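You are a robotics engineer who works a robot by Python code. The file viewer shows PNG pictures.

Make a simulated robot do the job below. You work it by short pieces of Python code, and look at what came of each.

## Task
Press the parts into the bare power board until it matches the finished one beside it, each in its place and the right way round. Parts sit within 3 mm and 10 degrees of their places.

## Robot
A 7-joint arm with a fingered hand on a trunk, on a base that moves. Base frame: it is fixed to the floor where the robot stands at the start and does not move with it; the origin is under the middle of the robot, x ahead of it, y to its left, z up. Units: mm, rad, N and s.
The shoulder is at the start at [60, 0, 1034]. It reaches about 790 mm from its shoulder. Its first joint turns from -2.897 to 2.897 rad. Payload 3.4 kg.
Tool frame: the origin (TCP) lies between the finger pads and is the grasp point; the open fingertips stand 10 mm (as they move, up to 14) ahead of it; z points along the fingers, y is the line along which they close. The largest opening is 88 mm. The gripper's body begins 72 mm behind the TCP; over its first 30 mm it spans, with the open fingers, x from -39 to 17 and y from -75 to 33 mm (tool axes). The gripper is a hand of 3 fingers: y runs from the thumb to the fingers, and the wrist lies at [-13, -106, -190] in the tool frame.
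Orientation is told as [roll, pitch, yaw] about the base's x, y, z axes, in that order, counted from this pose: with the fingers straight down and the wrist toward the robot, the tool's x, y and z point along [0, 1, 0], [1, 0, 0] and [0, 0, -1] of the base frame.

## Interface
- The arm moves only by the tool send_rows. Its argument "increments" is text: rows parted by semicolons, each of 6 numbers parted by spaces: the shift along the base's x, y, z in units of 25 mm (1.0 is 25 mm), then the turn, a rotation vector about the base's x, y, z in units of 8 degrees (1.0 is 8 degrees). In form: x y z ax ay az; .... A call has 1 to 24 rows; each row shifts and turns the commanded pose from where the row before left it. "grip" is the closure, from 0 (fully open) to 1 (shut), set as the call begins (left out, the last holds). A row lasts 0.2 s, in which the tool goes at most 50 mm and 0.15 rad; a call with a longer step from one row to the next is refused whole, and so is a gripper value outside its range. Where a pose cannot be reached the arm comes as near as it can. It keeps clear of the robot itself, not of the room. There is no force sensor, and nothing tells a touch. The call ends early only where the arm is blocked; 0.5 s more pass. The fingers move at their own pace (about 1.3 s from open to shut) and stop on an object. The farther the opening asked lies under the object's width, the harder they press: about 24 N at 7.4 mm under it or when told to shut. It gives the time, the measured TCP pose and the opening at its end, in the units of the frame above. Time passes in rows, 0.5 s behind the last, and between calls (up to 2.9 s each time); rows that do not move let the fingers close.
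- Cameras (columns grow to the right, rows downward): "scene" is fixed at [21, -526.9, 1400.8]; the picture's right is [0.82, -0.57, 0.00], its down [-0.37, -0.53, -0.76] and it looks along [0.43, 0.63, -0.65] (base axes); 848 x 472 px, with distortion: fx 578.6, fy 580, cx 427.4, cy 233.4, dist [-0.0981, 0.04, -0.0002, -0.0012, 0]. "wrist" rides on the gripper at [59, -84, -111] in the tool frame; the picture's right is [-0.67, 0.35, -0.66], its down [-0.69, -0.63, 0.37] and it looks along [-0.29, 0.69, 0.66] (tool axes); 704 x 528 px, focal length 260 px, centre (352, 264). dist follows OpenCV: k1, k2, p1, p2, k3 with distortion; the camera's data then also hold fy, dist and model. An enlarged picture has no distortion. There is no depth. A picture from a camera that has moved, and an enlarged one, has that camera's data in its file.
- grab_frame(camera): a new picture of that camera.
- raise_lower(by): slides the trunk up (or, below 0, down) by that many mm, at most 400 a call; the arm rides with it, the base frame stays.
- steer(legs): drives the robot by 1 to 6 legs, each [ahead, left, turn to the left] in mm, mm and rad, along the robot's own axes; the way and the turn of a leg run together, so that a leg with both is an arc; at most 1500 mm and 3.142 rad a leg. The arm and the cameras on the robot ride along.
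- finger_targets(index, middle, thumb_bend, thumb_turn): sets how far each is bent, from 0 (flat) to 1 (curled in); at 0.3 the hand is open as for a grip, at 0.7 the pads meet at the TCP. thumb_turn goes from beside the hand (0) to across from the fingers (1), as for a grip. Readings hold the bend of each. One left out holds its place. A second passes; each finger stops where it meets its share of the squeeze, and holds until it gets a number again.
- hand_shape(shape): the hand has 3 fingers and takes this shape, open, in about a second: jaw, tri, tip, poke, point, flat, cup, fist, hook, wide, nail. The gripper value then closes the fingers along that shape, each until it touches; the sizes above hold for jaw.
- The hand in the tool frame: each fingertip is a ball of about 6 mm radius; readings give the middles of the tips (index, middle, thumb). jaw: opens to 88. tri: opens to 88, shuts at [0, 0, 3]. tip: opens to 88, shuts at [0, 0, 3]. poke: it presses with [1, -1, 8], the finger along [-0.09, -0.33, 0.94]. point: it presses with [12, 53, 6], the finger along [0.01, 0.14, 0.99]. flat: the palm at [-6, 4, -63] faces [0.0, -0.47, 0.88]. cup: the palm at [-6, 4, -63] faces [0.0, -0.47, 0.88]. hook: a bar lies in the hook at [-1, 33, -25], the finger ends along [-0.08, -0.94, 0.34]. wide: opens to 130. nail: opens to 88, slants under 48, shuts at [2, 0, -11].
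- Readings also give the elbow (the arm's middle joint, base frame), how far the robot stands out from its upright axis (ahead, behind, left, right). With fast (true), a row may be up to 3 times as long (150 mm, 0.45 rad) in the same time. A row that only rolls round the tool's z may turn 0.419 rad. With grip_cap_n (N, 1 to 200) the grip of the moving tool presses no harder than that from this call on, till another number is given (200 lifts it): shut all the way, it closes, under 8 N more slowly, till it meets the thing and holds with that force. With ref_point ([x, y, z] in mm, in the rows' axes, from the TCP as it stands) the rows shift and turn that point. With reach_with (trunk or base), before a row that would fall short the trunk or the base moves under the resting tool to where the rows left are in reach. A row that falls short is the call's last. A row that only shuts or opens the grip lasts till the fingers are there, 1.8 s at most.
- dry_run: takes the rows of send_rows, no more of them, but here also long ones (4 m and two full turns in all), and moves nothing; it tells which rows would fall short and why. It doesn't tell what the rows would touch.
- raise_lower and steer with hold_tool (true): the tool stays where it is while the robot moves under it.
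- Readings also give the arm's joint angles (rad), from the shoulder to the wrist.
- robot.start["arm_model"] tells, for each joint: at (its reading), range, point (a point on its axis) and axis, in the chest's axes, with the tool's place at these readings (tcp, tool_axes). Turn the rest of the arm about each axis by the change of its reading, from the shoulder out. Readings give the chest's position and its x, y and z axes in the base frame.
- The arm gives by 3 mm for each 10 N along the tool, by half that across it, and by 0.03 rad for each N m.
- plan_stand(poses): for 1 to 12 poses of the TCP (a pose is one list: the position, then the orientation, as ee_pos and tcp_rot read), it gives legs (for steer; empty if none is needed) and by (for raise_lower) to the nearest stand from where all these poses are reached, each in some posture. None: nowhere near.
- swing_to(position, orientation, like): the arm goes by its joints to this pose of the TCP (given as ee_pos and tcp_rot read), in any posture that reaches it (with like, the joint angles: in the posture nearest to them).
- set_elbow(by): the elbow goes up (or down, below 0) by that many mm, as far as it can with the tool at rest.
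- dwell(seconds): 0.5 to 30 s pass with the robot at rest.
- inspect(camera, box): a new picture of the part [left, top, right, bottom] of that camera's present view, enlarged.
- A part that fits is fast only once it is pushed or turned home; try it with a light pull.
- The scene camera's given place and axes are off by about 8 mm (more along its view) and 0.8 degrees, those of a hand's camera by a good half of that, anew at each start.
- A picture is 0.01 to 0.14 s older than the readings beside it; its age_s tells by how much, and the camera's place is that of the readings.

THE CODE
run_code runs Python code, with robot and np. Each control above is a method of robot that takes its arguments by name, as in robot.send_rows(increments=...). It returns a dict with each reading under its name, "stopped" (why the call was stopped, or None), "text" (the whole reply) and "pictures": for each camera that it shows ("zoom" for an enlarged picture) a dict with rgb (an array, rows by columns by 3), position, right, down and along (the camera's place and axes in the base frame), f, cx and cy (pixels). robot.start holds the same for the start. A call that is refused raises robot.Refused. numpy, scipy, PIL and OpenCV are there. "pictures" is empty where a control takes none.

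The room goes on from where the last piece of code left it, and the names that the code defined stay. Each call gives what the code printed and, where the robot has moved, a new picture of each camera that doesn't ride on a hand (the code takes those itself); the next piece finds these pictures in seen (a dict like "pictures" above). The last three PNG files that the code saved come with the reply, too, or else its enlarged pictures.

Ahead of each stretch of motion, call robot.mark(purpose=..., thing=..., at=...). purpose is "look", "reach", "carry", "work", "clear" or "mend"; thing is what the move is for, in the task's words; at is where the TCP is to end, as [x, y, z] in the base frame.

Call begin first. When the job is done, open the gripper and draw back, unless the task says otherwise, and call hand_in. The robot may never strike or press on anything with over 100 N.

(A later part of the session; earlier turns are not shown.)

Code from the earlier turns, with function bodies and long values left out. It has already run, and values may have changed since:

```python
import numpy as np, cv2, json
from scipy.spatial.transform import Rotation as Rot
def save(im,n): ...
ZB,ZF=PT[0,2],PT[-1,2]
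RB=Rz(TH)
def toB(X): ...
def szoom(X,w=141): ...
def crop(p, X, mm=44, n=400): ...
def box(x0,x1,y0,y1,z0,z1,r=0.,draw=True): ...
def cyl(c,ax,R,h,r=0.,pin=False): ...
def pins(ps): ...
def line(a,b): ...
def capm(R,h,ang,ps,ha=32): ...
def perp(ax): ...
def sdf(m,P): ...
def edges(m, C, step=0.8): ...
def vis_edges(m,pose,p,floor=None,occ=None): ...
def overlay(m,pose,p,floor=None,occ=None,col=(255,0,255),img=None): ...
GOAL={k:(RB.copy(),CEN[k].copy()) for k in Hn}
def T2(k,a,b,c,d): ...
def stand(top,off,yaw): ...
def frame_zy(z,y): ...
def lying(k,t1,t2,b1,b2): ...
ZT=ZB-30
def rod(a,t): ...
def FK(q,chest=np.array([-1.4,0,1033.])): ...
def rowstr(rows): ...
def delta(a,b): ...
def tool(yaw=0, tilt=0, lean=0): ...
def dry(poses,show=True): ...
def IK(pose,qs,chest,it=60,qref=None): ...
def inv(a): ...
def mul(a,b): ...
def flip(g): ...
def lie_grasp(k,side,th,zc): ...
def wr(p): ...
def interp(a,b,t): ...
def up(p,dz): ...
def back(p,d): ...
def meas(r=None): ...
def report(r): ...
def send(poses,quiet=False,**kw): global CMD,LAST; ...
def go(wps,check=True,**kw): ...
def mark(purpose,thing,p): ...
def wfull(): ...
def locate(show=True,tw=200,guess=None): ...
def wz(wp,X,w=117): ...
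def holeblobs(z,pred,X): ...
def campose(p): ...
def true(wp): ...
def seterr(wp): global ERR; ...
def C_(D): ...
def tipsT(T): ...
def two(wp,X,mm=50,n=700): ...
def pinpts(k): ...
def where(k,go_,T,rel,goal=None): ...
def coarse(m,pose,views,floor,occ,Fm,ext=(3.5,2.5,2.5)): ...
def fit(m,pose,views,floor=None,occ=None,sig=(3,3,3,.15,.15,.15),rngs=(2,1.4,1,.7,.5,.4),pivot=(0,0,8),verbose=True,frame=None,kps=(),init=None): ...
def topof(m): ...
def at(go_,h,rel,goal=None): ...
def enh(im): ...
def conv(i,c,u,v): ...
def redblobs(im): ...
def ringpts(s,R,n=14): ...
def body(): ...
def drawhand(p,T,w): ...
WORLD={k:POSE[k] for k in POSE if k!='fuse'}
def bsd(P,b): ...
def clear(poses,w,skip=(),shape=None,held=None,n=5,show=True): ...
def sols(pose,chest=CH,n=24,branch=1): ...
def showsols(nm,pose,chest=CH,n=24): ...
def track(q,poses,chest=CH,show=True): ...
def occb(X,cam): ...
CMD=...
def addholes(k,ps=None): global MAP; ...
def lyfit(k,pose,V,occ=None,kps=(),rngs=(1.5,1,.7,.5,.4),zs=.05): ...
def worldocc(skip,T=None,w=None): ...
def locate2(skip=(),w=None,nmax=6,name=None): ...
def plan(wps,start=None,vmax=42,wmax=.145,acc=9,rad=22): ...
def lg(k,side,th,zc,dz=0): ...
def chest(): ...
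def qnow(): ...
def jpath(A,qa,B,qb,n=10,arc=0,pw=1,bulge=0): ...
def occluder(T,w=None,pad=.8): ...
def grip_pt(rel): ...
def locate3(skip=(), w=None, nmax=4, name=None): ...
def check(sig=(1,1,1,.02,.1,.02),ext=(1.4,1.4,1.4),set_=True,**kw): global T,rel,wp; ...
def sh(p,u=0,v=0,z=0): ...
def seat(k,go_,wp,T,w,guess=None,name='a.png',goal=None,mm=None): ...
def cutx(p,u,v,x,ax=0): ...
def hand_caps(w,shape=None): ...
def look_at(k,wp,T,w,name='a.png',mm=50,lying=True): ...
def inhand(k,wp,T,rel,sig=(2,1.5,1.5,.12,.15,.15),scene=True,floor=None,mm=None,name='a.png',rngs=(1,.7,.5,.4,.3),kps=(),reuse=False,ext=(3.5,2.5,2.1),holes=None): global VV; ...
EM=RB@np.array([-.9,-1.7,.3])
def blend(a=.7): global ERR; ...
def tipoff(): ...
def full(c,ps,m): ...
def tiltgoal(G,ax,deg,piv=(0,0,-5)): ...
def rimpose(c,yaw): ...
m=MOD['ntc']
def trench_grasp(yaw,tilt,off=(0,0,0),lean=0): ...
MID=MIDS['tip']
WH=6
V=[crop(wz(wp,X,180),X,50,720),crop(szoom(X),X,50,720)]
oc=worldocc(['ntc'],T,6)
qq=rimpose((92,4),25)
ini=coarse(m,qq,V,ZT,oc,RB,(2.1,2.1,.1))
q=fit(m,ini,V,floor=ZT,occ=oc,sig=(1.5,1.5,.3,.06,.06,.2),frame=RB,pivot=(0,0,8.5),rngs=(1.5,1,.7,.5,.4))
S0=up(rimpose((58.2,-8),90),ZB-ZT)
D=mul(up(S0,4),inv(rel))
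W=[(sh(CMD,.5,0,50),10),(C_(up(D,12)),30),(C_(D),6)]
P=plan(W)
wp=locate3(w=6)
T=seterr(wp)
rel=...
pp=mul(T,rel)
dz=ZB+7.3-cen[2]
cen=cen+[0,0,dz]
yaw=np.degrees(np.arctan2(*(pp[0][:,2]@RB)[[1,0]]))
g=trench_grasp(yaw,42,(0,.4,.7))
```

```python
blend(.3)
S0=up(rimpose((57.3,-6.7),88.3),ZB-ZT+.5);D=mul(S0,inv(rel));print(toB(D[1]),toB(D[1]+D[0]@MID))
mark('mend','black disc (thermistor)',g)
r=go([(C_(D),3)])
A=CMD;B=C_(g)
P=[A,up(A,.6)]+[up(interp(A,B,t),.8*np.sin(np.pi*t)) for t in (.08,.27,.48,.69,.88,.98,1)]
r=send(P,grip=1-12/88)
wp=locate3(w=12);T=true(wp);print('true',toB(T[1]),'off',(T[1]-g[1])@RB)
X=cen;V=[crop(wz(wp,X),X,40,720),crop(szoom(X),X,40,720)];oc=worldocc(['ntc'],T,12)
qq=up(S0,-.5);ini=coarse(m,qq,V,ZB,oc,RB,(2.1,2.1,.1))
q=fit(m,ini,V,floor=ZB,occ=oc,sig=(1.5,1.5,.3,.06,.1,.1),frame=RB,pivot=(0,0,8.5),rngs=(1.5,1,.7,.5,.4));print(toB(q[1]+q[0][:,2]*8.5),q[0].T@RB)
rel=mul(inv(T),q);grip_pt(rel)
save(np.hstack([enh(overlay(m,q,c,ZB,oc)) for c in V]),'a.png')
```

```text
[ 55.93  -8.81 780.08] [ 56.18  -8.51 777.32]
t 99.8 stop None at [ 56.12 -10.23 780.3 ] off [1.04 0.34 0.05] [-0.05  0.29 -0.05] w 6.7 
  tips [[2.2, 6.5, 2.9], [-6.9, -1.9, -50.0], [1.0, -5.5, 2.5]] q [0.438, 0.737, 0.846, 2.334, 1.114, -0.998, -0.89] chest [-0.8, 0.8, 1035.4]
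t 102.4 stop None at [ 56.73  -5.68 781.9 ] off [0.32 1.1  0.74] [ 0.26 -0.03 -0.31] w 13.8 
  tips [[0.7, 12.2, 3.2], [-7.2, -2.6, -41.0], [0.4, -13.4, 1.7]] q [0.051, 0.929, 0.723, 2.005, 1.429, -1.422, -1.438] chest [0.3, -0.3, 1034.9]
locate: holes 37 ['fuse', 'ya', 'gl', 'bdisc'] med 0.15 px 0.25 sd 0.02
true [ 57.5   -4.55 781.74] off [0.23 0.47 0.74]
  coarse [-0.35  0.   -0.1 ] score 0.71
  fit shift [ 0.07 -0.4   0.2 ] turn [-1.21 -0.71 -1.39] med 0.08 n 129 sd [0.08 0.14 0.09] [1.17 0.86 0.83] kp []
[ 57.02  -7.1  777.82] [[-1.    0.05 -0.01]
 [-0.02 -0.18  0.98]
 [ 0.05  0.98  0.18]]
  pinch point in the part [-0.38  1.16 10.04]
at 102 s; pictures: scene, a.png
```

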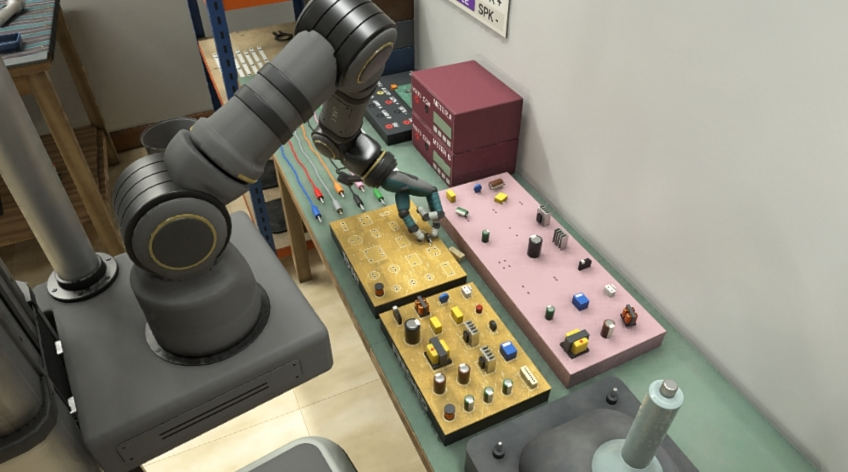

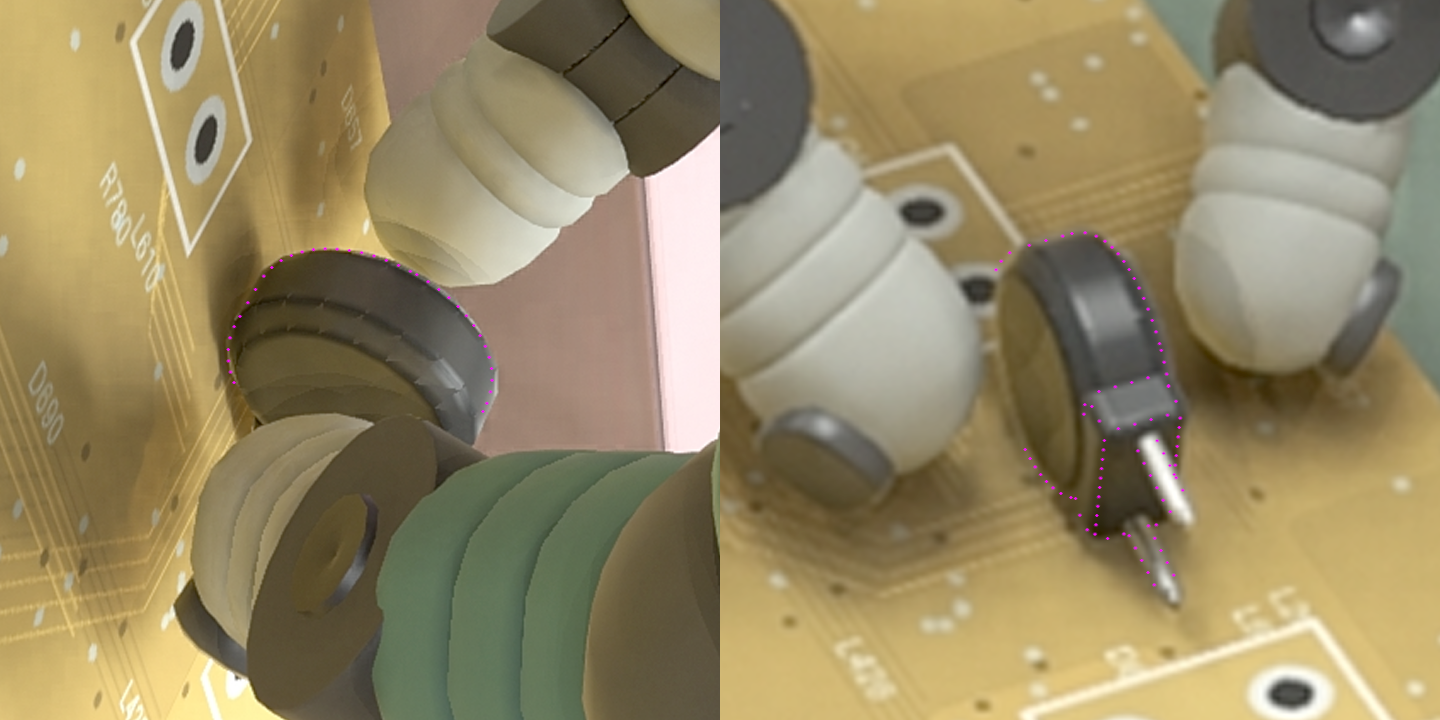

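```python
a=sh(CMD,-.2,-.9,-.9)
r=send([a]*4,grip=1,grip_cap_n=14)
wp=locate3(w=6);T=true(wp);print('true',toB(T[1]))
rel=inhand('ntc',wp,T,mul(inv(T),q),sig=(1.5,1.5,1.5,.1,.1,.1),ext=(1.4,2.1,1.4));grip_pt(rel);pp=mul(T,rel);print(toB(pp[1]+pp[0][:,2]*8.5),pp[0].T@RB)
```

```text
t 103.8 stop None at [ 57.66  -6.45 781.9 ] off [1.44 1.23 1.64] [ 0.49 -0.03 -0.25] w 3.2 
  tips [[2.8, 3.7, 3.4], [-6.4, -2.8, -43.9], [-2.8, -6.9, 1.0]] q [0.052, 0.929, 0.723, 2.007, 1.428, -1.419, -1.436] chest [0.2, -0.3, 1034.9]
locate: holes 40 ['fuse', 'ya', 'gl', 'bdisc'] med 0.12 px 0.26 sd 0.02
true [ 57.84  -5.17 781.64]
  coarse [-1.05  0.   -1.4 ] score 0.43
  fit shift [-1.14 -0.4  -1.48] turn [-0.15 -1.87 -2.88] med 0.09 n 97 sd [0.21 0.13 0.16] [1.05 1.96 1.49] kp []
  pinch point in the part [-1.19 -0.64  9.02]
[ 56.61  -7.02 779.73] [[-1.    0.01  0.02]
 [ 0.02 -0.15  0.99]
 [ 0.02  0.99  0.15]]
at 104 s; pictures: scene, a.png
```

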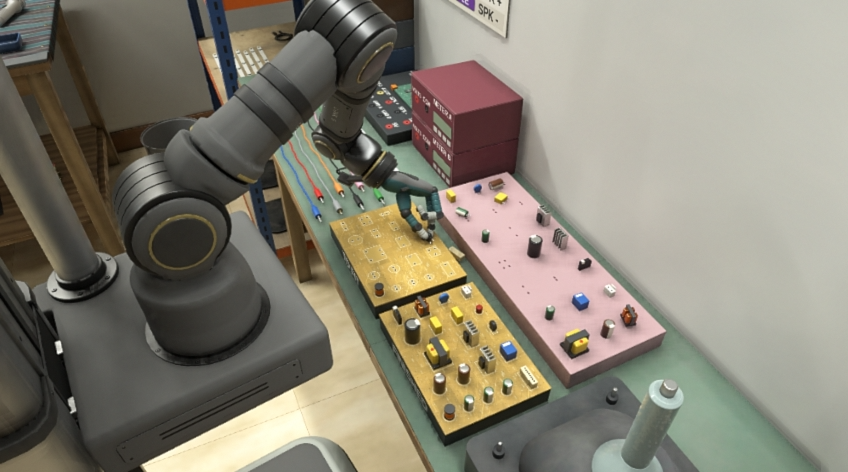

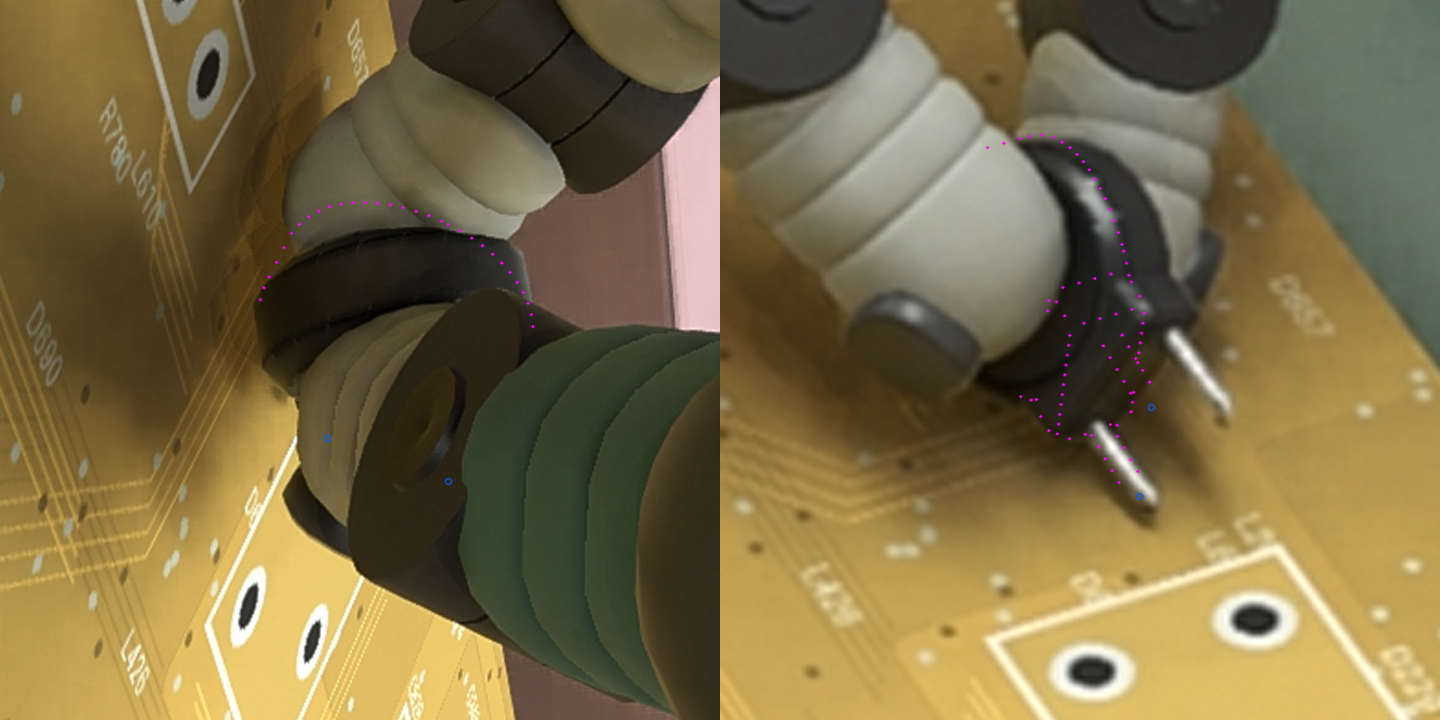

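```python
r=send([CMD]*2,grip=1,grip_cap_n=6)
wp=locate3(w=6);T=true(wp);print('true',toB(T[1]))
X=cen;V=[crop(wz(wp,X),X,40,720),crop(szoom(X),X,40,720)];VV=V
save(np.hstack([c['rgb'] for c in V]),'a.png')
```

```text
t 104.8 stop None at [ 57.78  -6.53 781.5 ] off [1.56 1.15 1.24] [ 0.49 -0.03 -0.25] w 3.9 
  tips [[1.2, 6.3, 4.7], [-7.4, -2.5, -49.2], [1.6, -7.7, 2.5]] q [0.054, 0.929, 0.721, 2.007, 1.426, -1.419, -1.436] chest [0.4, -0.3, 1034.9]
locate: holes 40 ['fuse', 'ya', 'gl', 'bdisc'] med 0.14 px 0.26 sd 0.02
true [ 57.84  -5.35 781.26]
at 105 s; pictures: scene, a.png
```

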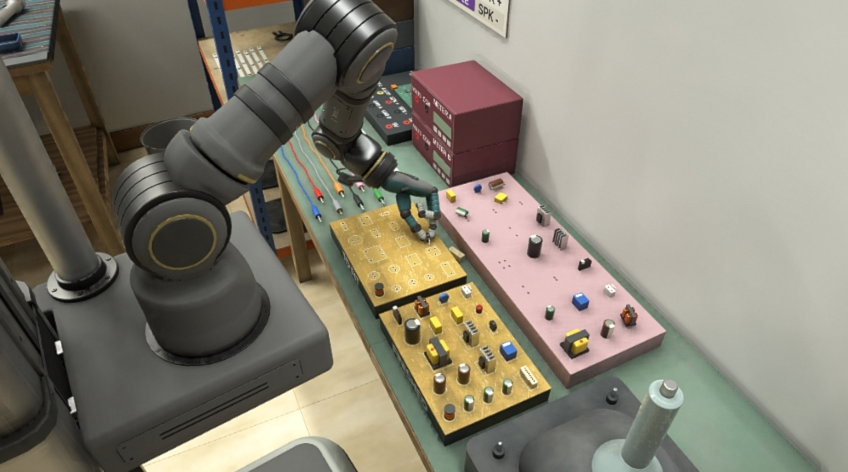

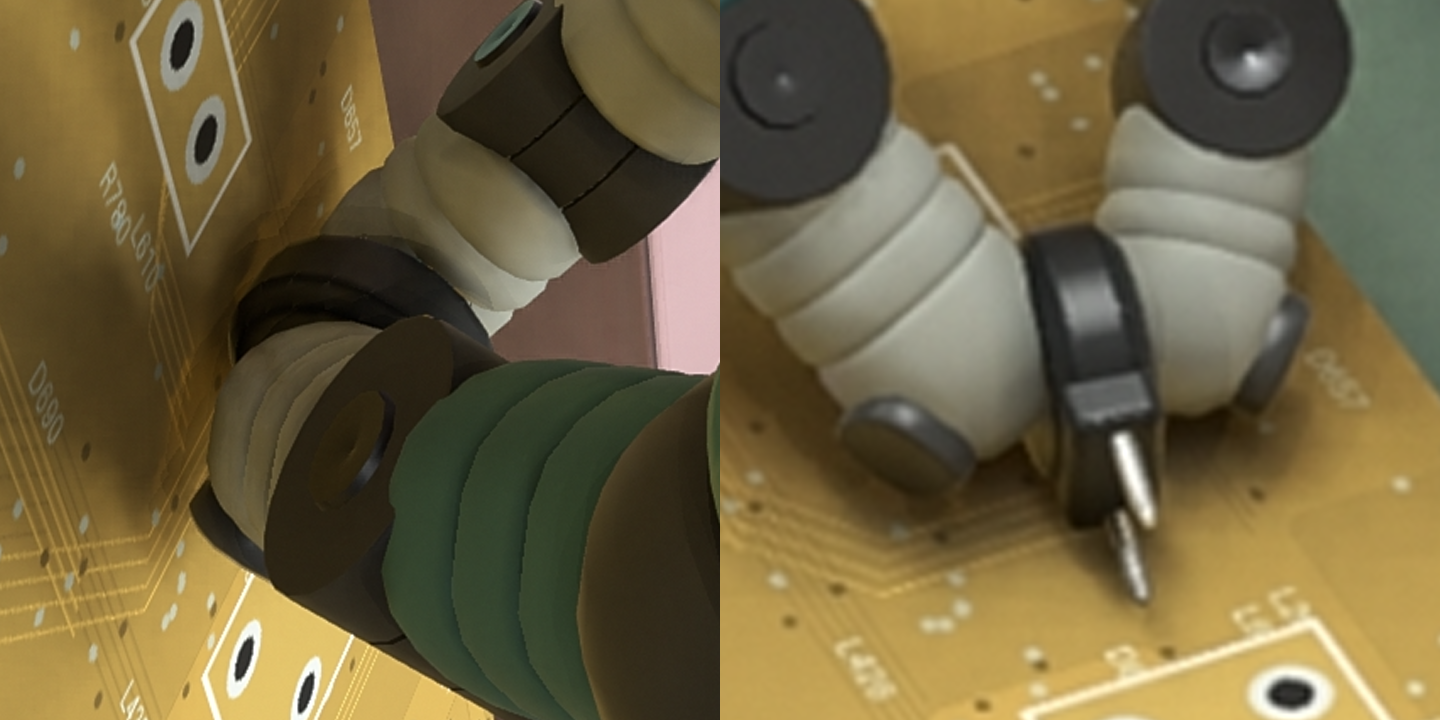

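```python
rel=inhand('ntc',wp,T,mul(inv(T),q),sig=(1.5,1.5,1.5,.1,.1,.1),reuse=True,kps=[(1,(0,3.75,-6),431,526),(1,(0,-3.75,-6),423,601)]);grip_pt(rel);pp=mul(T,rel);print(toB(pp[1]+pp[0][:,2]*8.5),pp[0].T@RB)
for GG in (GOAL['ntc'],flip(GOAL['ntc'])):
    D=mul(up(GG,3),inv(rel))
    if (D[0][:,2]@RB)[1]>0: GL=GG;print(D[0].T@RB)
ERR=(np.eye(3),EM.copy())
D=at(None,9,rel,GL);A=CMD
ts=[0,.04,.13,.24,.35,.46,.57,.68,.79,.90,.975,1,1];zs=[4,9,13,15,15,15,14,13,11,8,5,2,0]
P=[up(interp(A,D,t),z) for t,z in zip(ts,zs)]
print([round(float(np.linalg.norm(delta(a,b)[3:])*8*np.pi/180),3) for a,b in zip([A]+P,P)])
clear(P,6,held=('ntc',rel));t_=dry(P)['text'];Q=track(qnow(),P,chest());clear(mul(GL,inv(rel)),6)
```

```text
fit shift [ 0.35  0.   -0.55] turn [3.61 3.73 4.48] med 0.06 n 125 sd [0.12 0.08 0.11] [0.61 0.92 0.77] kp [ 0.02 -0.05 -0.03  0.07]
  pinch point in the part [-0.83  0.81  8.54]
[ 57.02  -6.33 777.97] [[-0.99  0.15 -0.01]
 [-0.05 -0.24  0.97]
 [ 0.15  0.96  0.25]]
[[-0.1   0.82  0.56]
 [ 0.99  0.04  0.11]
 [ 0.07  0.57 -0.82]]
[0.0, 0.053, 0.12, 0.147, 0.147, 0.147, 0.147, 0.147, 0.147, 0.147, 0.1, 0.033, 0.0]
  clear [('board', (2.7, 'p', 12)), ('foam', (29.8, 'f', 0)), ('bench', (32.7, 'p', 12)), ('bcon', (34.5, 'f', 0)), ('gl', (41.3, 'f', 0))]
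every row is in reach
fingertips at the last pose, as now bent (base frame): [[441.0, 87.0, 788.0], [425.0, 52.0, 826.0], [427.0, 88.0, 789.0]]
   end [ 1.22  1.12  1.    2.45 -0.05 -0.53 -0.46] margins [1.64 0.94 1.55 0.08 1.43 0.59 1.57] err 0.0 maxstep 0.26
  clear [('board', (0.8, 'f', 0)), ('foam', (27.7, 'f', 0)), ('bench', (30.8, 'f', 0)), ('bcon', (42.1, 'f', 0)), ('gl', (48.9, 'f', 0))]
at 105 s; pictures: scene, a.png
```

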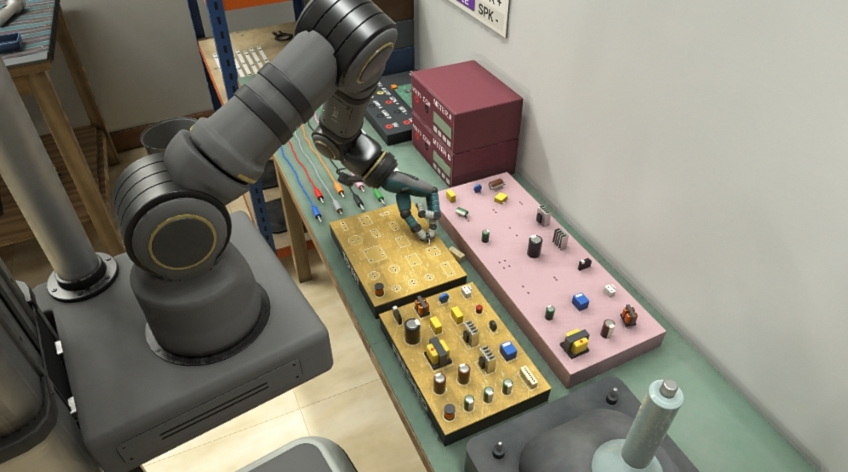

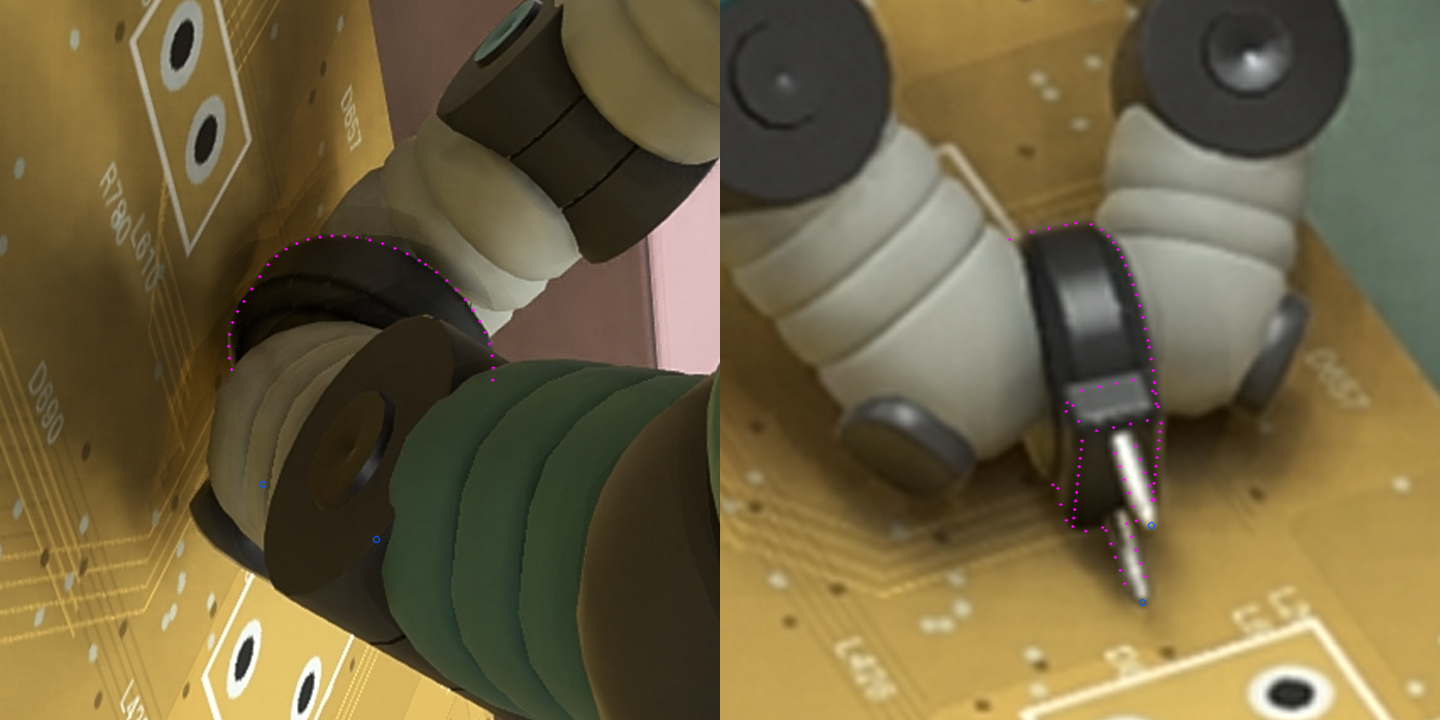

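```python
mark('carry','black disc (thermistor)',D)
r=send(P,grip_cap_n=7)
k='ntc';d=check(sig=(.7,.7,.7,.06,.03,.06),ext=None);print(tipoff())
```

```text
t 107.8 stop None at [ 57.84   7.44 791.4 ] off [-0.19 -0.48  1.21] [-0.13 -0.09  0.13] w 2.5 
  tips [[0.6, 5.6, 3.0], [-7.4, -2.5, -49.2], [0.8, -7.9, 2.3]] q [1.248, 1.154, 1.021, 2.449, 0.002, -0.517, -0.548] chest [0.1, -0.4, 1034.5]
locate: holes 41 ['gl', 'ya', 'bdisc', 'yl'] med 0.08 px 0.13 sd 0.03
true [ 58.87   9.09 790.2 ] cmd-true [-0.84 -1.17 -0.01] [ 0.13  0.07 -0.13] meas-true [-1.02 -1.64  1.2 ]
  fit shift [-0.29 -0.37  0.13] turn [-0.8  -0.01 -1.77] med 0.06 n 33 sd [0.27 0.42 0.54] [2.79 1.72 2.72] kp []
  pinch point in the part [-1.17  0.64  8.84]
  part from goal: shift [0.16 0.75 8.97] turn [0.19 1.73 1.14] pin tips off [[-0.1, 0.77, 8.98], [0.05, 0.77, 8.96]]
[ 0.03 -0.77  8.97]
at 108 s; pictures: scene, a.png
```

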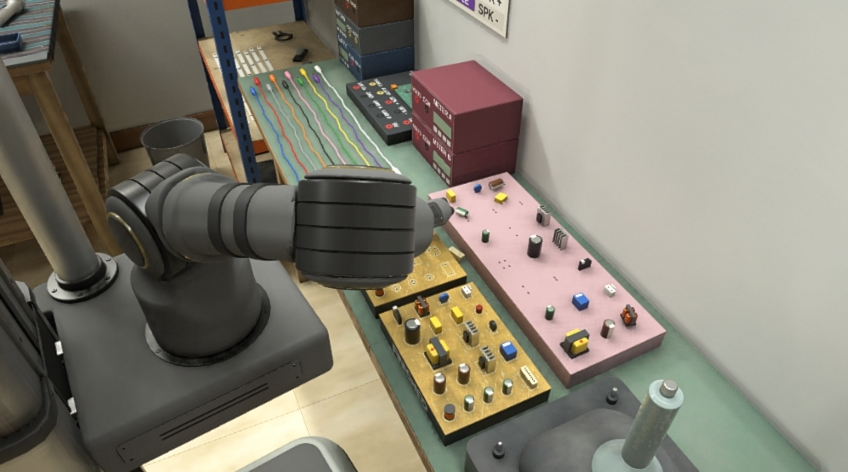

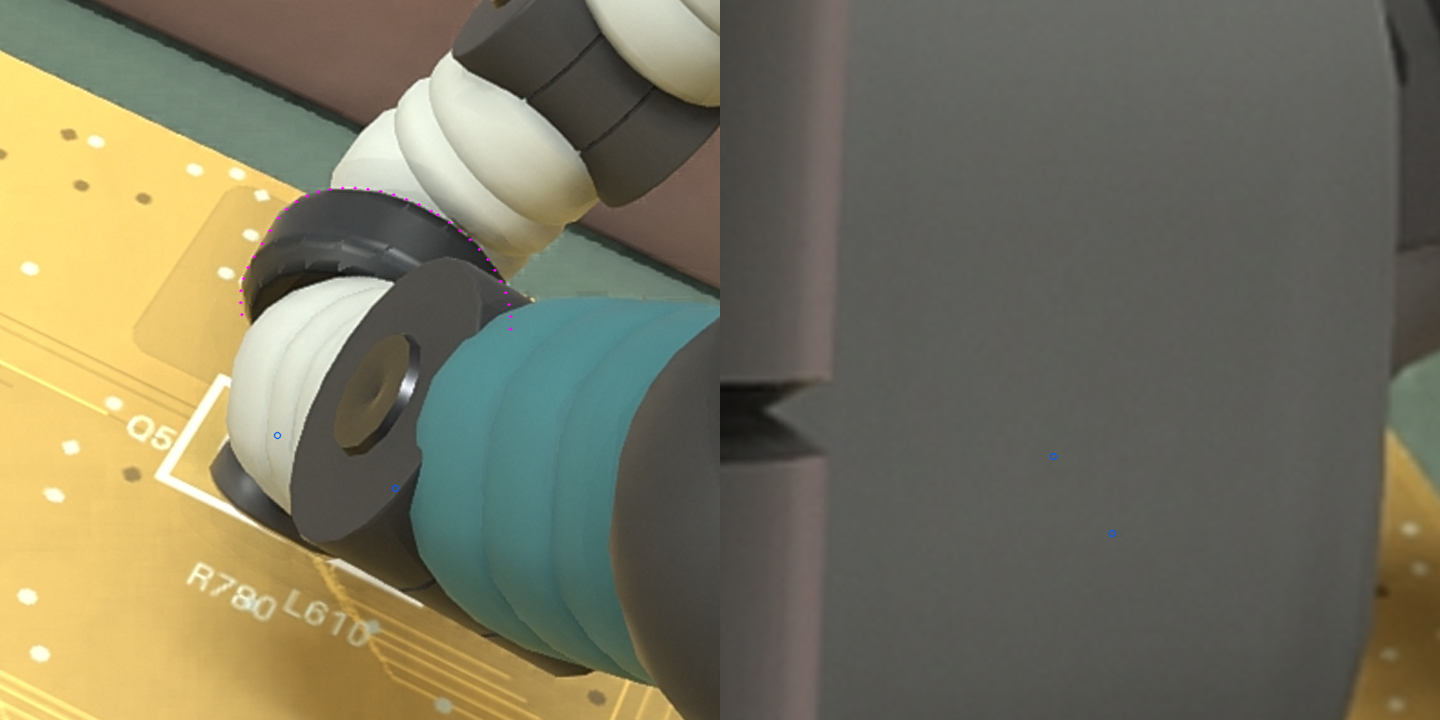

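```python
rel_a=rel
mark('work','black disc (thermistor)',at(None,4,rel,GL))
r=go([(sh(CMD,0,.5,-5),2)])
def check1(sig=(1.5,1,1.5,.1,.03,.1),ext=(1.4,.7,1.4),**kw):
    global wp,T,rel
    wp=locate3(w=WH);T=true(wp);print('true',toB(T[1]),'cmd-true',(CMD[1]-T[1])@RB)
    rel=inhand(k,wp,T,rel,sig=sig,ext=ext,floor=ZB,scene=False,**kw);grip_pt(rel);return where(k,None,T,rel,GL)
d=check1(ext=None);print(tipoff())
```

```text
t 109.0 stop None at [ 58.54   9.47 786.6 ] off [0.51 1.05 1.41] [-0.13 -0.09  0.13] w 2.5 
  tips [[0.6, 5.6, 3.0], [-7.4, -2.5, -49.2], [0.8, -7.9, 2.3]] q [1.237, 1.168, 1.009, 2.442, -0.007, -0.529, -0.55] chest [-0.1, -0.5, 1034.6]
locate: holes 36 ['gl', 'ya', 'bdisc', 'yl'] med 0.08 px 0.14 sd 0.02
true [ 58.01  10.32 786.33] cmd-true [ 0.02 -1.9  -1.13]
  fit shift [ 0.29  0.31 -0.36] turn [-2.11 -0.   -0.89] med 0.04 n 34 sd [0.44 0.71 0.96] [3.3  1.72 3.26] kp []
  pinch point in the part [-0.88  0.69  8.37]
  part from goal: shift [ 0.4  -0.55  5.55] turn [0.12 3.96 0.65] pin tips off [[-0.06, -0.54, 5.58], [0.03, -0.54, 5.56]]
[0.02 0.54 5.57]
at 109 s; pictures: scene, a.png
```

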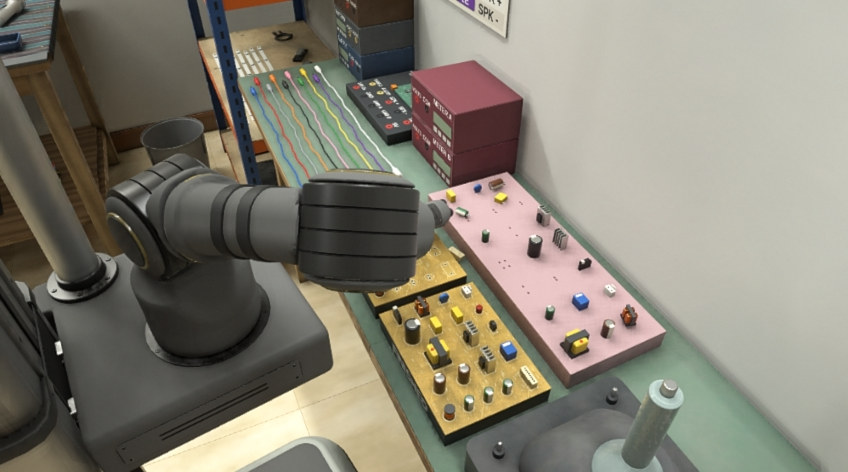

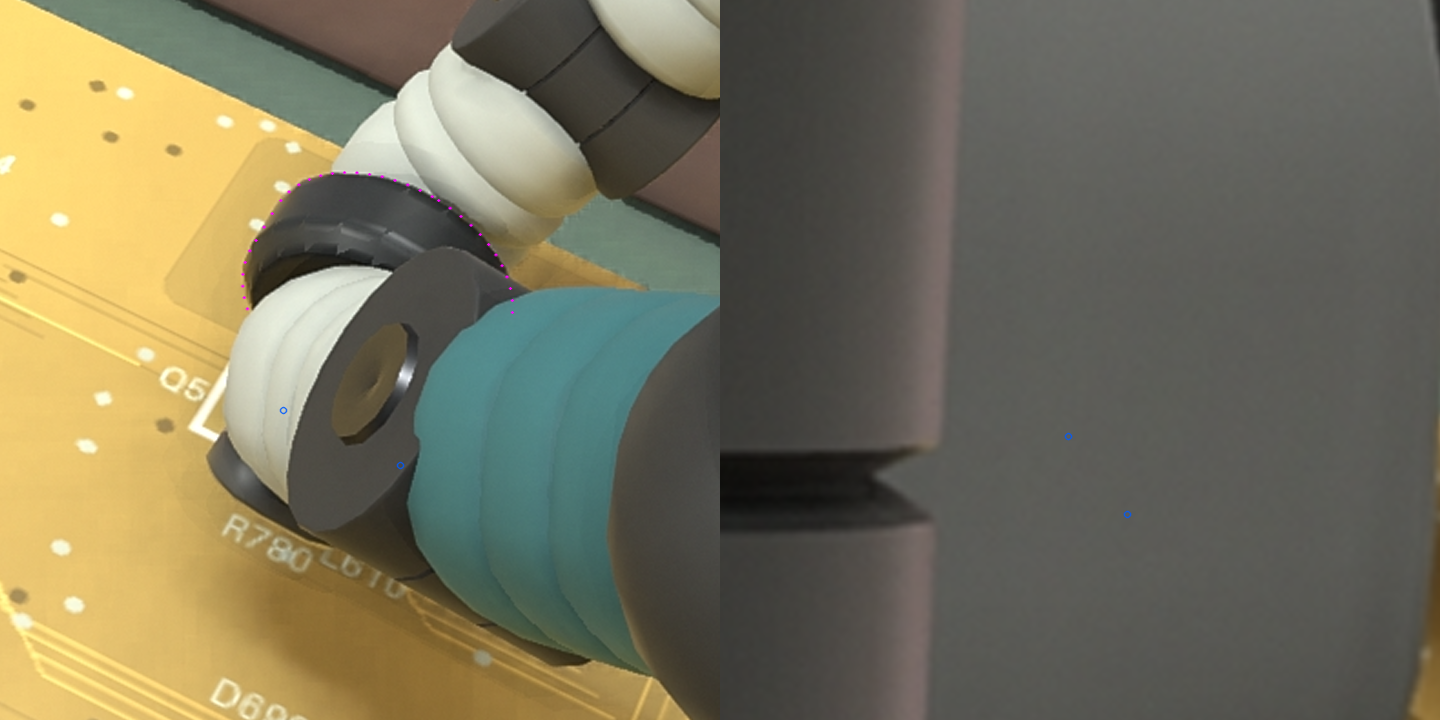

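```python
rel_b=rel;VB=VV
r=go([(sh(CMD,0,-.4,-3),1.5)])
d=check1(ext=(1.4,.7,1.4));print(tipoff())
```

```text
t 109.9 stop None at [ 57.86   7.95 783.2 ] off [-0.16 -0.07  1.01] [-0.13 -0.09  0.13] w 3.4 
  tips [[0.6, 5.6, 3.0], [-7.4, -2.5, -49.2], [0.8, -7.9, 2.3]] q [1.237, 1.182, 1.0, 2.435, -0.021, -0.527, -0.552] chest [-0.4, -0.5, 1034.6]
locate: holes 33 ['gl', 'ya', 'bdisc', 'yl'] med 0.1 px 0.13 sd 0.03
true [ 58.95   9.53 783.27] cmd-true [-0.92 -1.51 -1.08]
  coarse [ 0.35  0.35 -0.7 ] score 0.93
  fit shift [ 0.39  0.4  -0.6 ] turn [0.72 0.01 0.16] med 0.03 n 36 sd [0.42 0.69 0.92] [2.95 1.72 3.22] kp []
  pinch point in the part [-0.52  0.68  7.63]
  part from goal: shift [-0.75  0.24  3.26] turn [0.08 3.31 0.95] pin tips off [[-1.16, 0.24, 3.28], [-1.04, 0.24, 3.27]]
[ 1.1  -0.24  3.27]
at 110 s; pictures: scene, a.png
```

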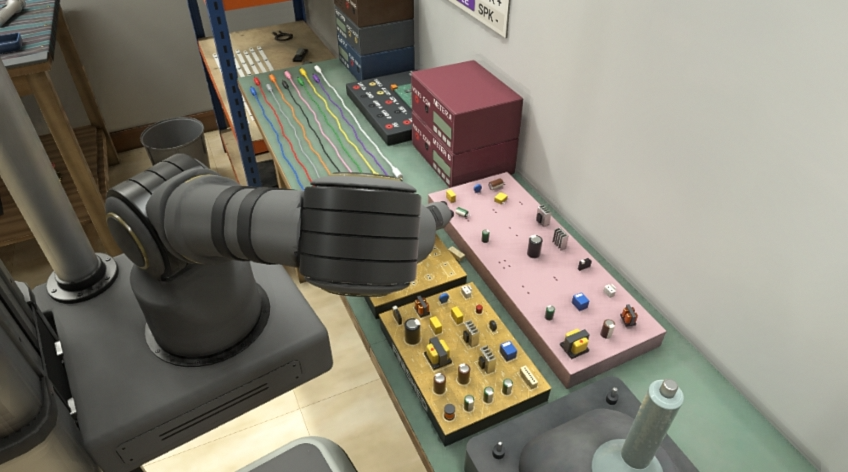

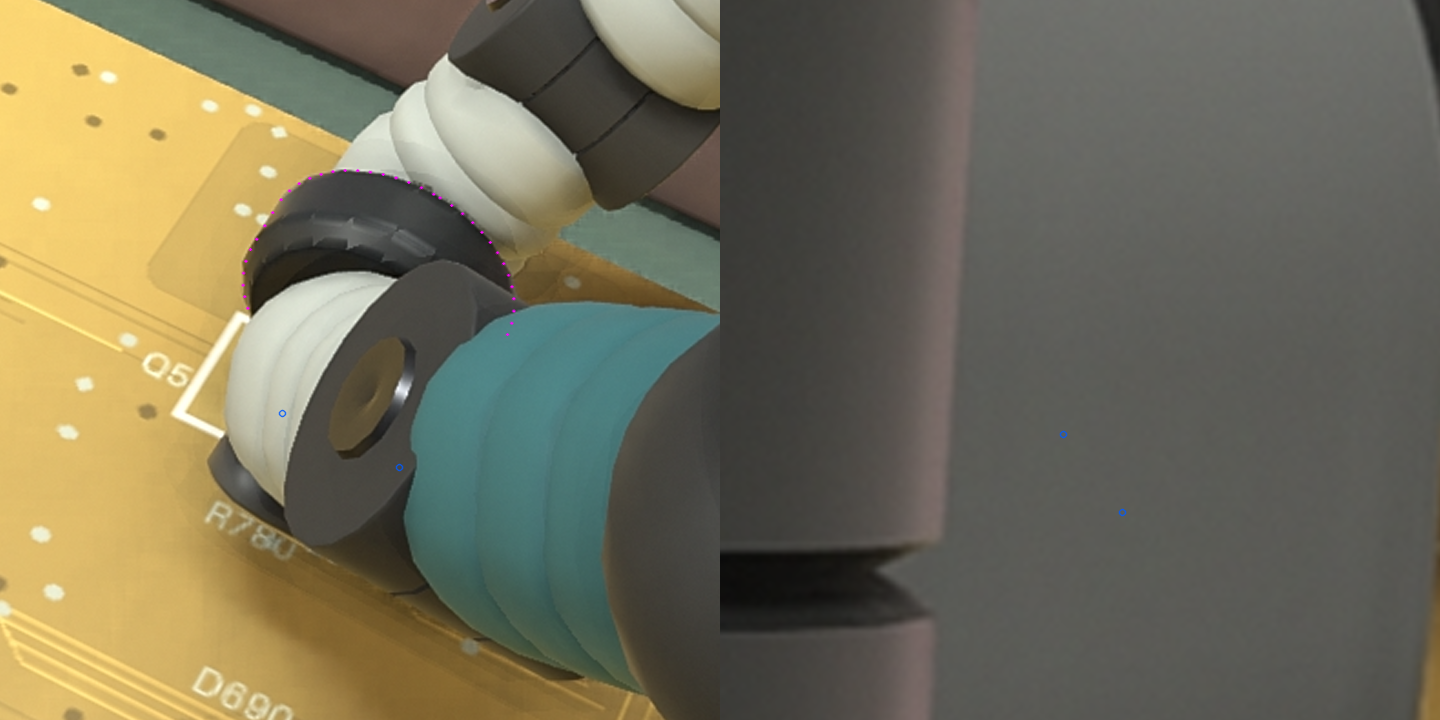

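```python
oc=lambda X,c:occluder(T)(X,c)
for nm,Vs in (('b',VB),('now',VV)):
    for h in (5,3.5):
        q=fit(m,up(GL,h),Vs[:1],floor=ZB,occ=oc,sig=(.2,.2,2,.04,.06,.02),rngs=(1,.7,.5,.4,.3),frame=RB,pivot=(0,0,-5));d=mul(inv(GL),q);print(nm,d[1],np.degrees(Rot.from_matrix(d[0]).as_rotvec()))
grip_pt(mul(inv(T),q))
save(np.hstack([overlay(m,q,VV[0],ZB,oc),enh(VV[0]['rgb'])]),'a.png')
```

```text
fit shift [-0.02  0.07  0.1 ] turn [-2.18 -2.75 -0.04] med 0.06 n 35 sd [0.2  0.19 0.87] [1.08 2.39 1.07] kp []
b [ 0.26 -0.26  5.09] [ 2.18  2.75 -0.04]
  fit shift [-0.01  0.08  1.23] turn [-2.42 -1.78 -0.01] med 0.06 n 35 sd [0.2  0.19 0.87] [1.09 2.44 1.08] kp []
b [ 0.16 -0.29  4.72] [ 2.42  1.78 -0.01]
  fit shift [-0.   -0.04 -1.17] turn [ 1.35 -1.4   0.04] med 0.03 n 35 sd [0.2  0.19 0.8 ] [1.04 2.29 1.08] kp []
now [0.13 0.16 3.83] [-1.35  1.4   0.04]
  fit shift [ 0.01 -0.04  0.03] turn [ 1.12 -0.6   0.04] med 0.04 n 35 sd [0.2  0.19 0.8 ] [1.04 2.32 1.09] kp []
now [0.05 0.13 3.52] [-1.12  0.6   0.04]
  pinch point in the part [-0.97  0.63  7.4 ]
at 110 s; pictures: a.png
```

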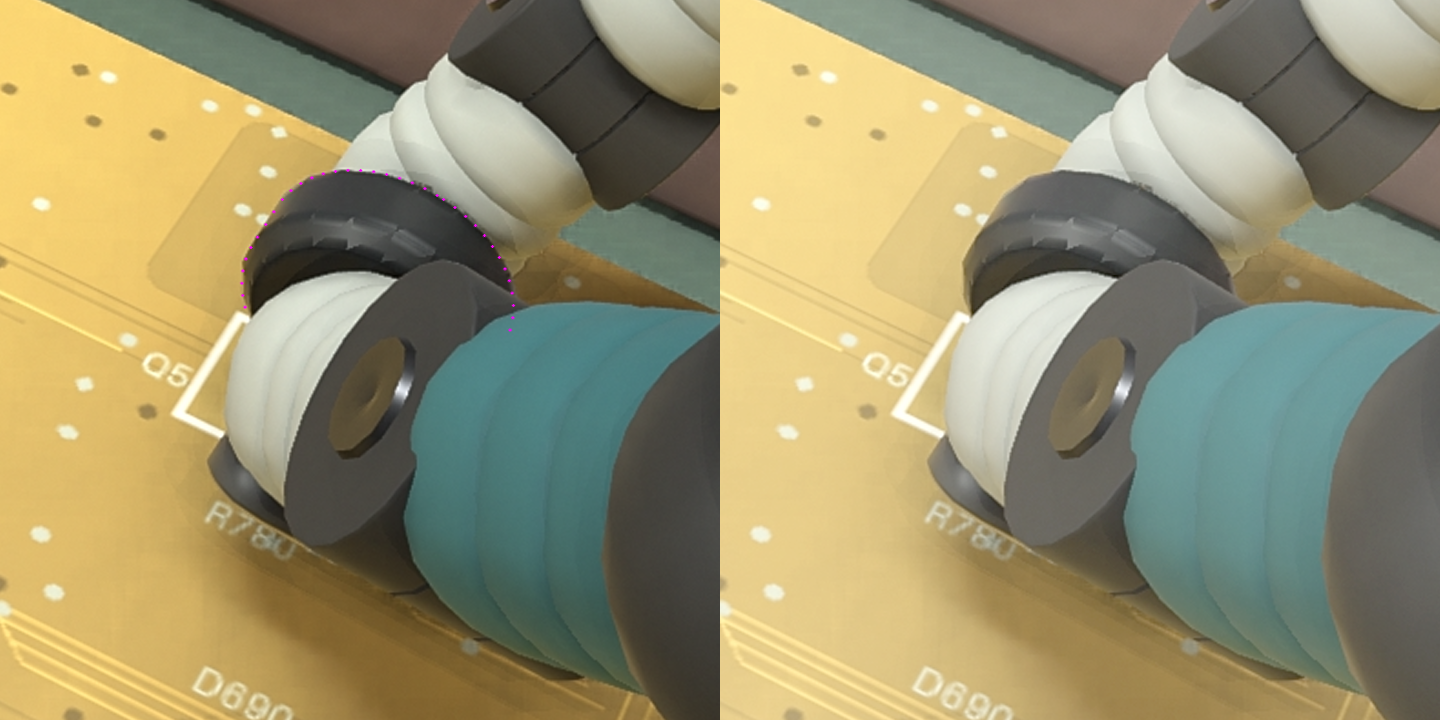

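```python
r=go([(sh(CMD,-.2,0,-3.2),1.6)])
A=CMD;ERR=(np.eye(3),EM.copy())
Rv=tool(0);print(Rv.T@RB)
top=GOAL['ntc'][1]+[0,0,15.7]
def presspose(top,R,h): return R,top+[0,0,h]-R@MID
B=C_(presspose(top,Rv,6+7))
P=[A]+[up(interp(A,B,t),z) for t,z in ((.0,2),(.12,5),(.35,6),(.58,5),(.8,3),(.95,1),(1,0))]
print([round(float(np.linalg.norm(delta(a,b)[3:])*8*np.pi/180),3) for a,b in zip([A]+P,P)]);dry(P)
mark('work','black disc (thermistor)',B)
r=send(P,grip=1-13/88)
wp=locate3(w=13);T=true(wp);print('true',toB(T[1]),'cmd-true',(CMD[1]-T[1])@RB)
q=seat('ntc',None,wp,T,13,guess=up(GL,1.5),goal=GL)
```

```text
t 110.6 stop None at [ 58.64   8.17 781.8 ] off [0.81 0.15 2.81] [-0.08  0.03  0.08] w 3.5 
  tips [[0.6, 5.6, 3.0], [-7.4, -2.5, -49.2], [0.8, -7.9, 2.3]] q [1.234, 1.187, 0.995, 2.431, -0.024, -0.529, -0.552] chest [-0.4, -0.5, 1034.5]
[[ 0.  1.  0.]
 [ 1.  0.  0.]
 [ 0.  0. -1.]]
[0.0, 0.0, 0.073, 0.14, 0.14, 0.134, 0.092, 0.031]
every row is in reach
fingertips at the last pose, as now bent (base frame): [[440.0, 87.0, 799.0], [431.0, 80.0, 851.0], [426.0, 89.0, 800.0]]
t 113.6 stop None at [ 56.33  10.65 802.3 ] off [-0.99  0.52  0.08] [ 0.06  0.06 -0.14] w 13.0 
  tips [[0.2, 13.1, 4.0], [-7.3, -3.0, -40.8], [0.5, -12.9, 2.8]] q [0.55, 0.581, 0.892, 2.36, 1.115, -0.668, -0.976] chest [0.2, 0.0, 1034.7]
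locate: holes 44 ['ya', 'gl', 'bdisc', 'brl'] med 0.08 px 0.2 sd 0.03
true [ 58.06  12.31 801.61] cmd-true [-0.74 -2.18  0.61]
  coarse [-0.01 -0.01 -1.05] score 0.79
  SEAT ntc shift [-0.12 -0.1   0.55] turn [ 0.09 -0.18 -0.56]
at 114 s; pictures: scene, a.png
```

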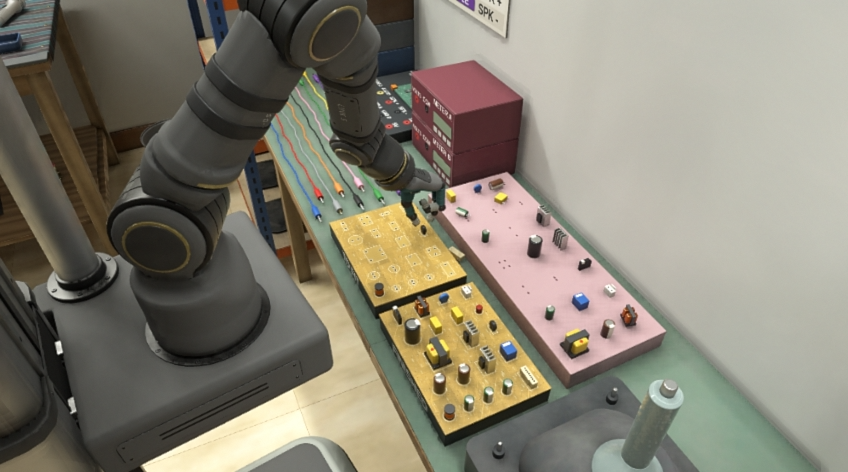

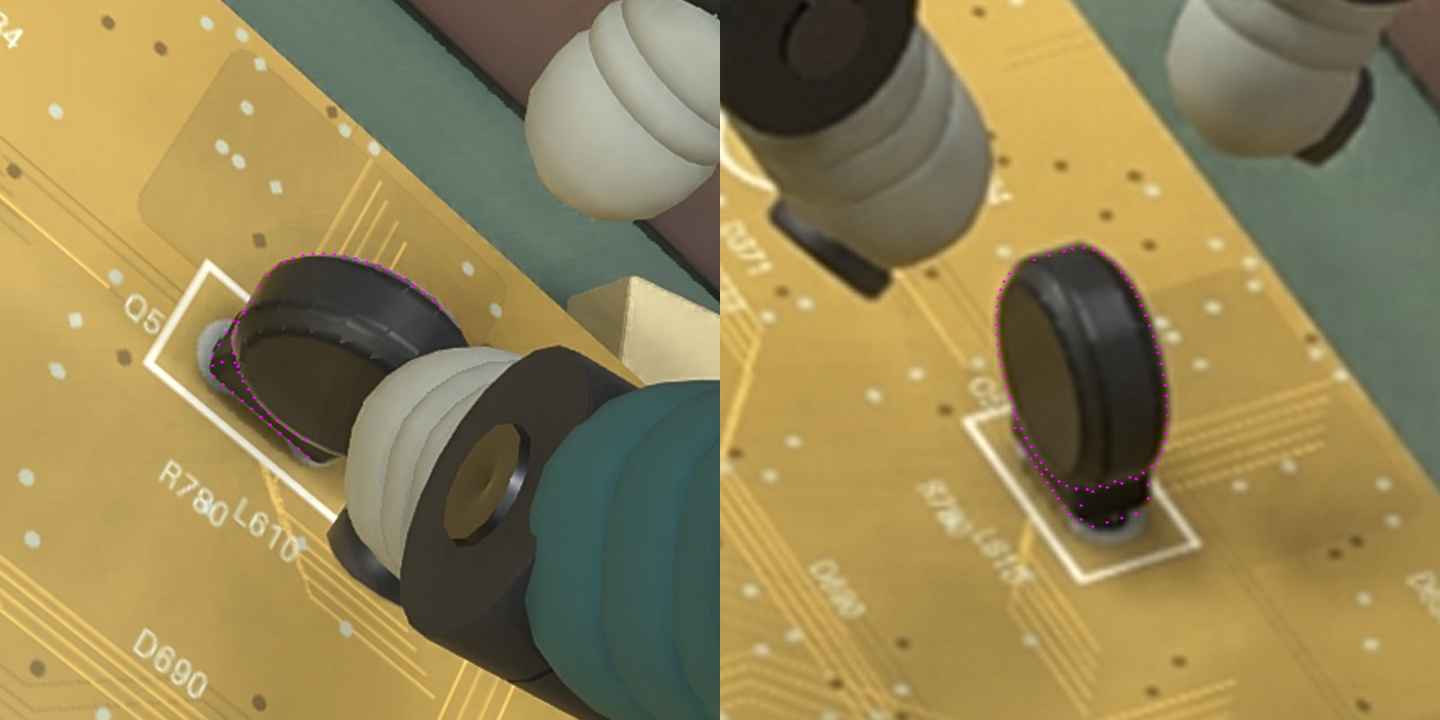

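```python
ERR=(np.eye(3),.4*(CMD[1]-T[1])+.6*EM)
pz=lambda h:C_(presspose(top,Rv,h))
mark('work','black disc (thermistor)',pz(4.5))
r=send([pz(h) for h in (12.5,11,8,5,2.5,0,-1.5,-1.5,-1.5,2,8,14)],grip=1,grip_cap_n=9)
wp=locate3(w=0);T=true(wp);print('true',toB(T[1]),'cmd-true',(CMD[1]-T[1])@RB)
q=seat('ntc',None,wp,T,0,guess=GL,goal=GL)
```

```text
t 117.2 stop None at [ 56.13  10.62 801.9 ] off [-1.25  0.68 -1.44] [ 0.06  0.06 -0.14] w 0.0 
  tips [[1.4, 2.8, 3.5], [-7.3, -2.4, -47.1], [-1.8, -3.4, 1.9]] q [0.541, 0.578, 0.883, 2.36, 1.112, -0.665, -0.969] chest [0.2, -0.1, 1034.7]
locate: holes 41 ['ya', 'gl', 'bdisc', 'brl'] med 0.09 px 1.0 sd 0.03
true [ 57.83  12.3  801.36] cmd-true [-0.45 -2.36  1.98]
  coarse [-0.01 -0.01 -0.35] score 0.84
  SEAT ntc shift [ 0.03  0.01 -0.27] turn [-0.26  0.05 -0.62]
at 119 s; pictures: scene, a.png
```

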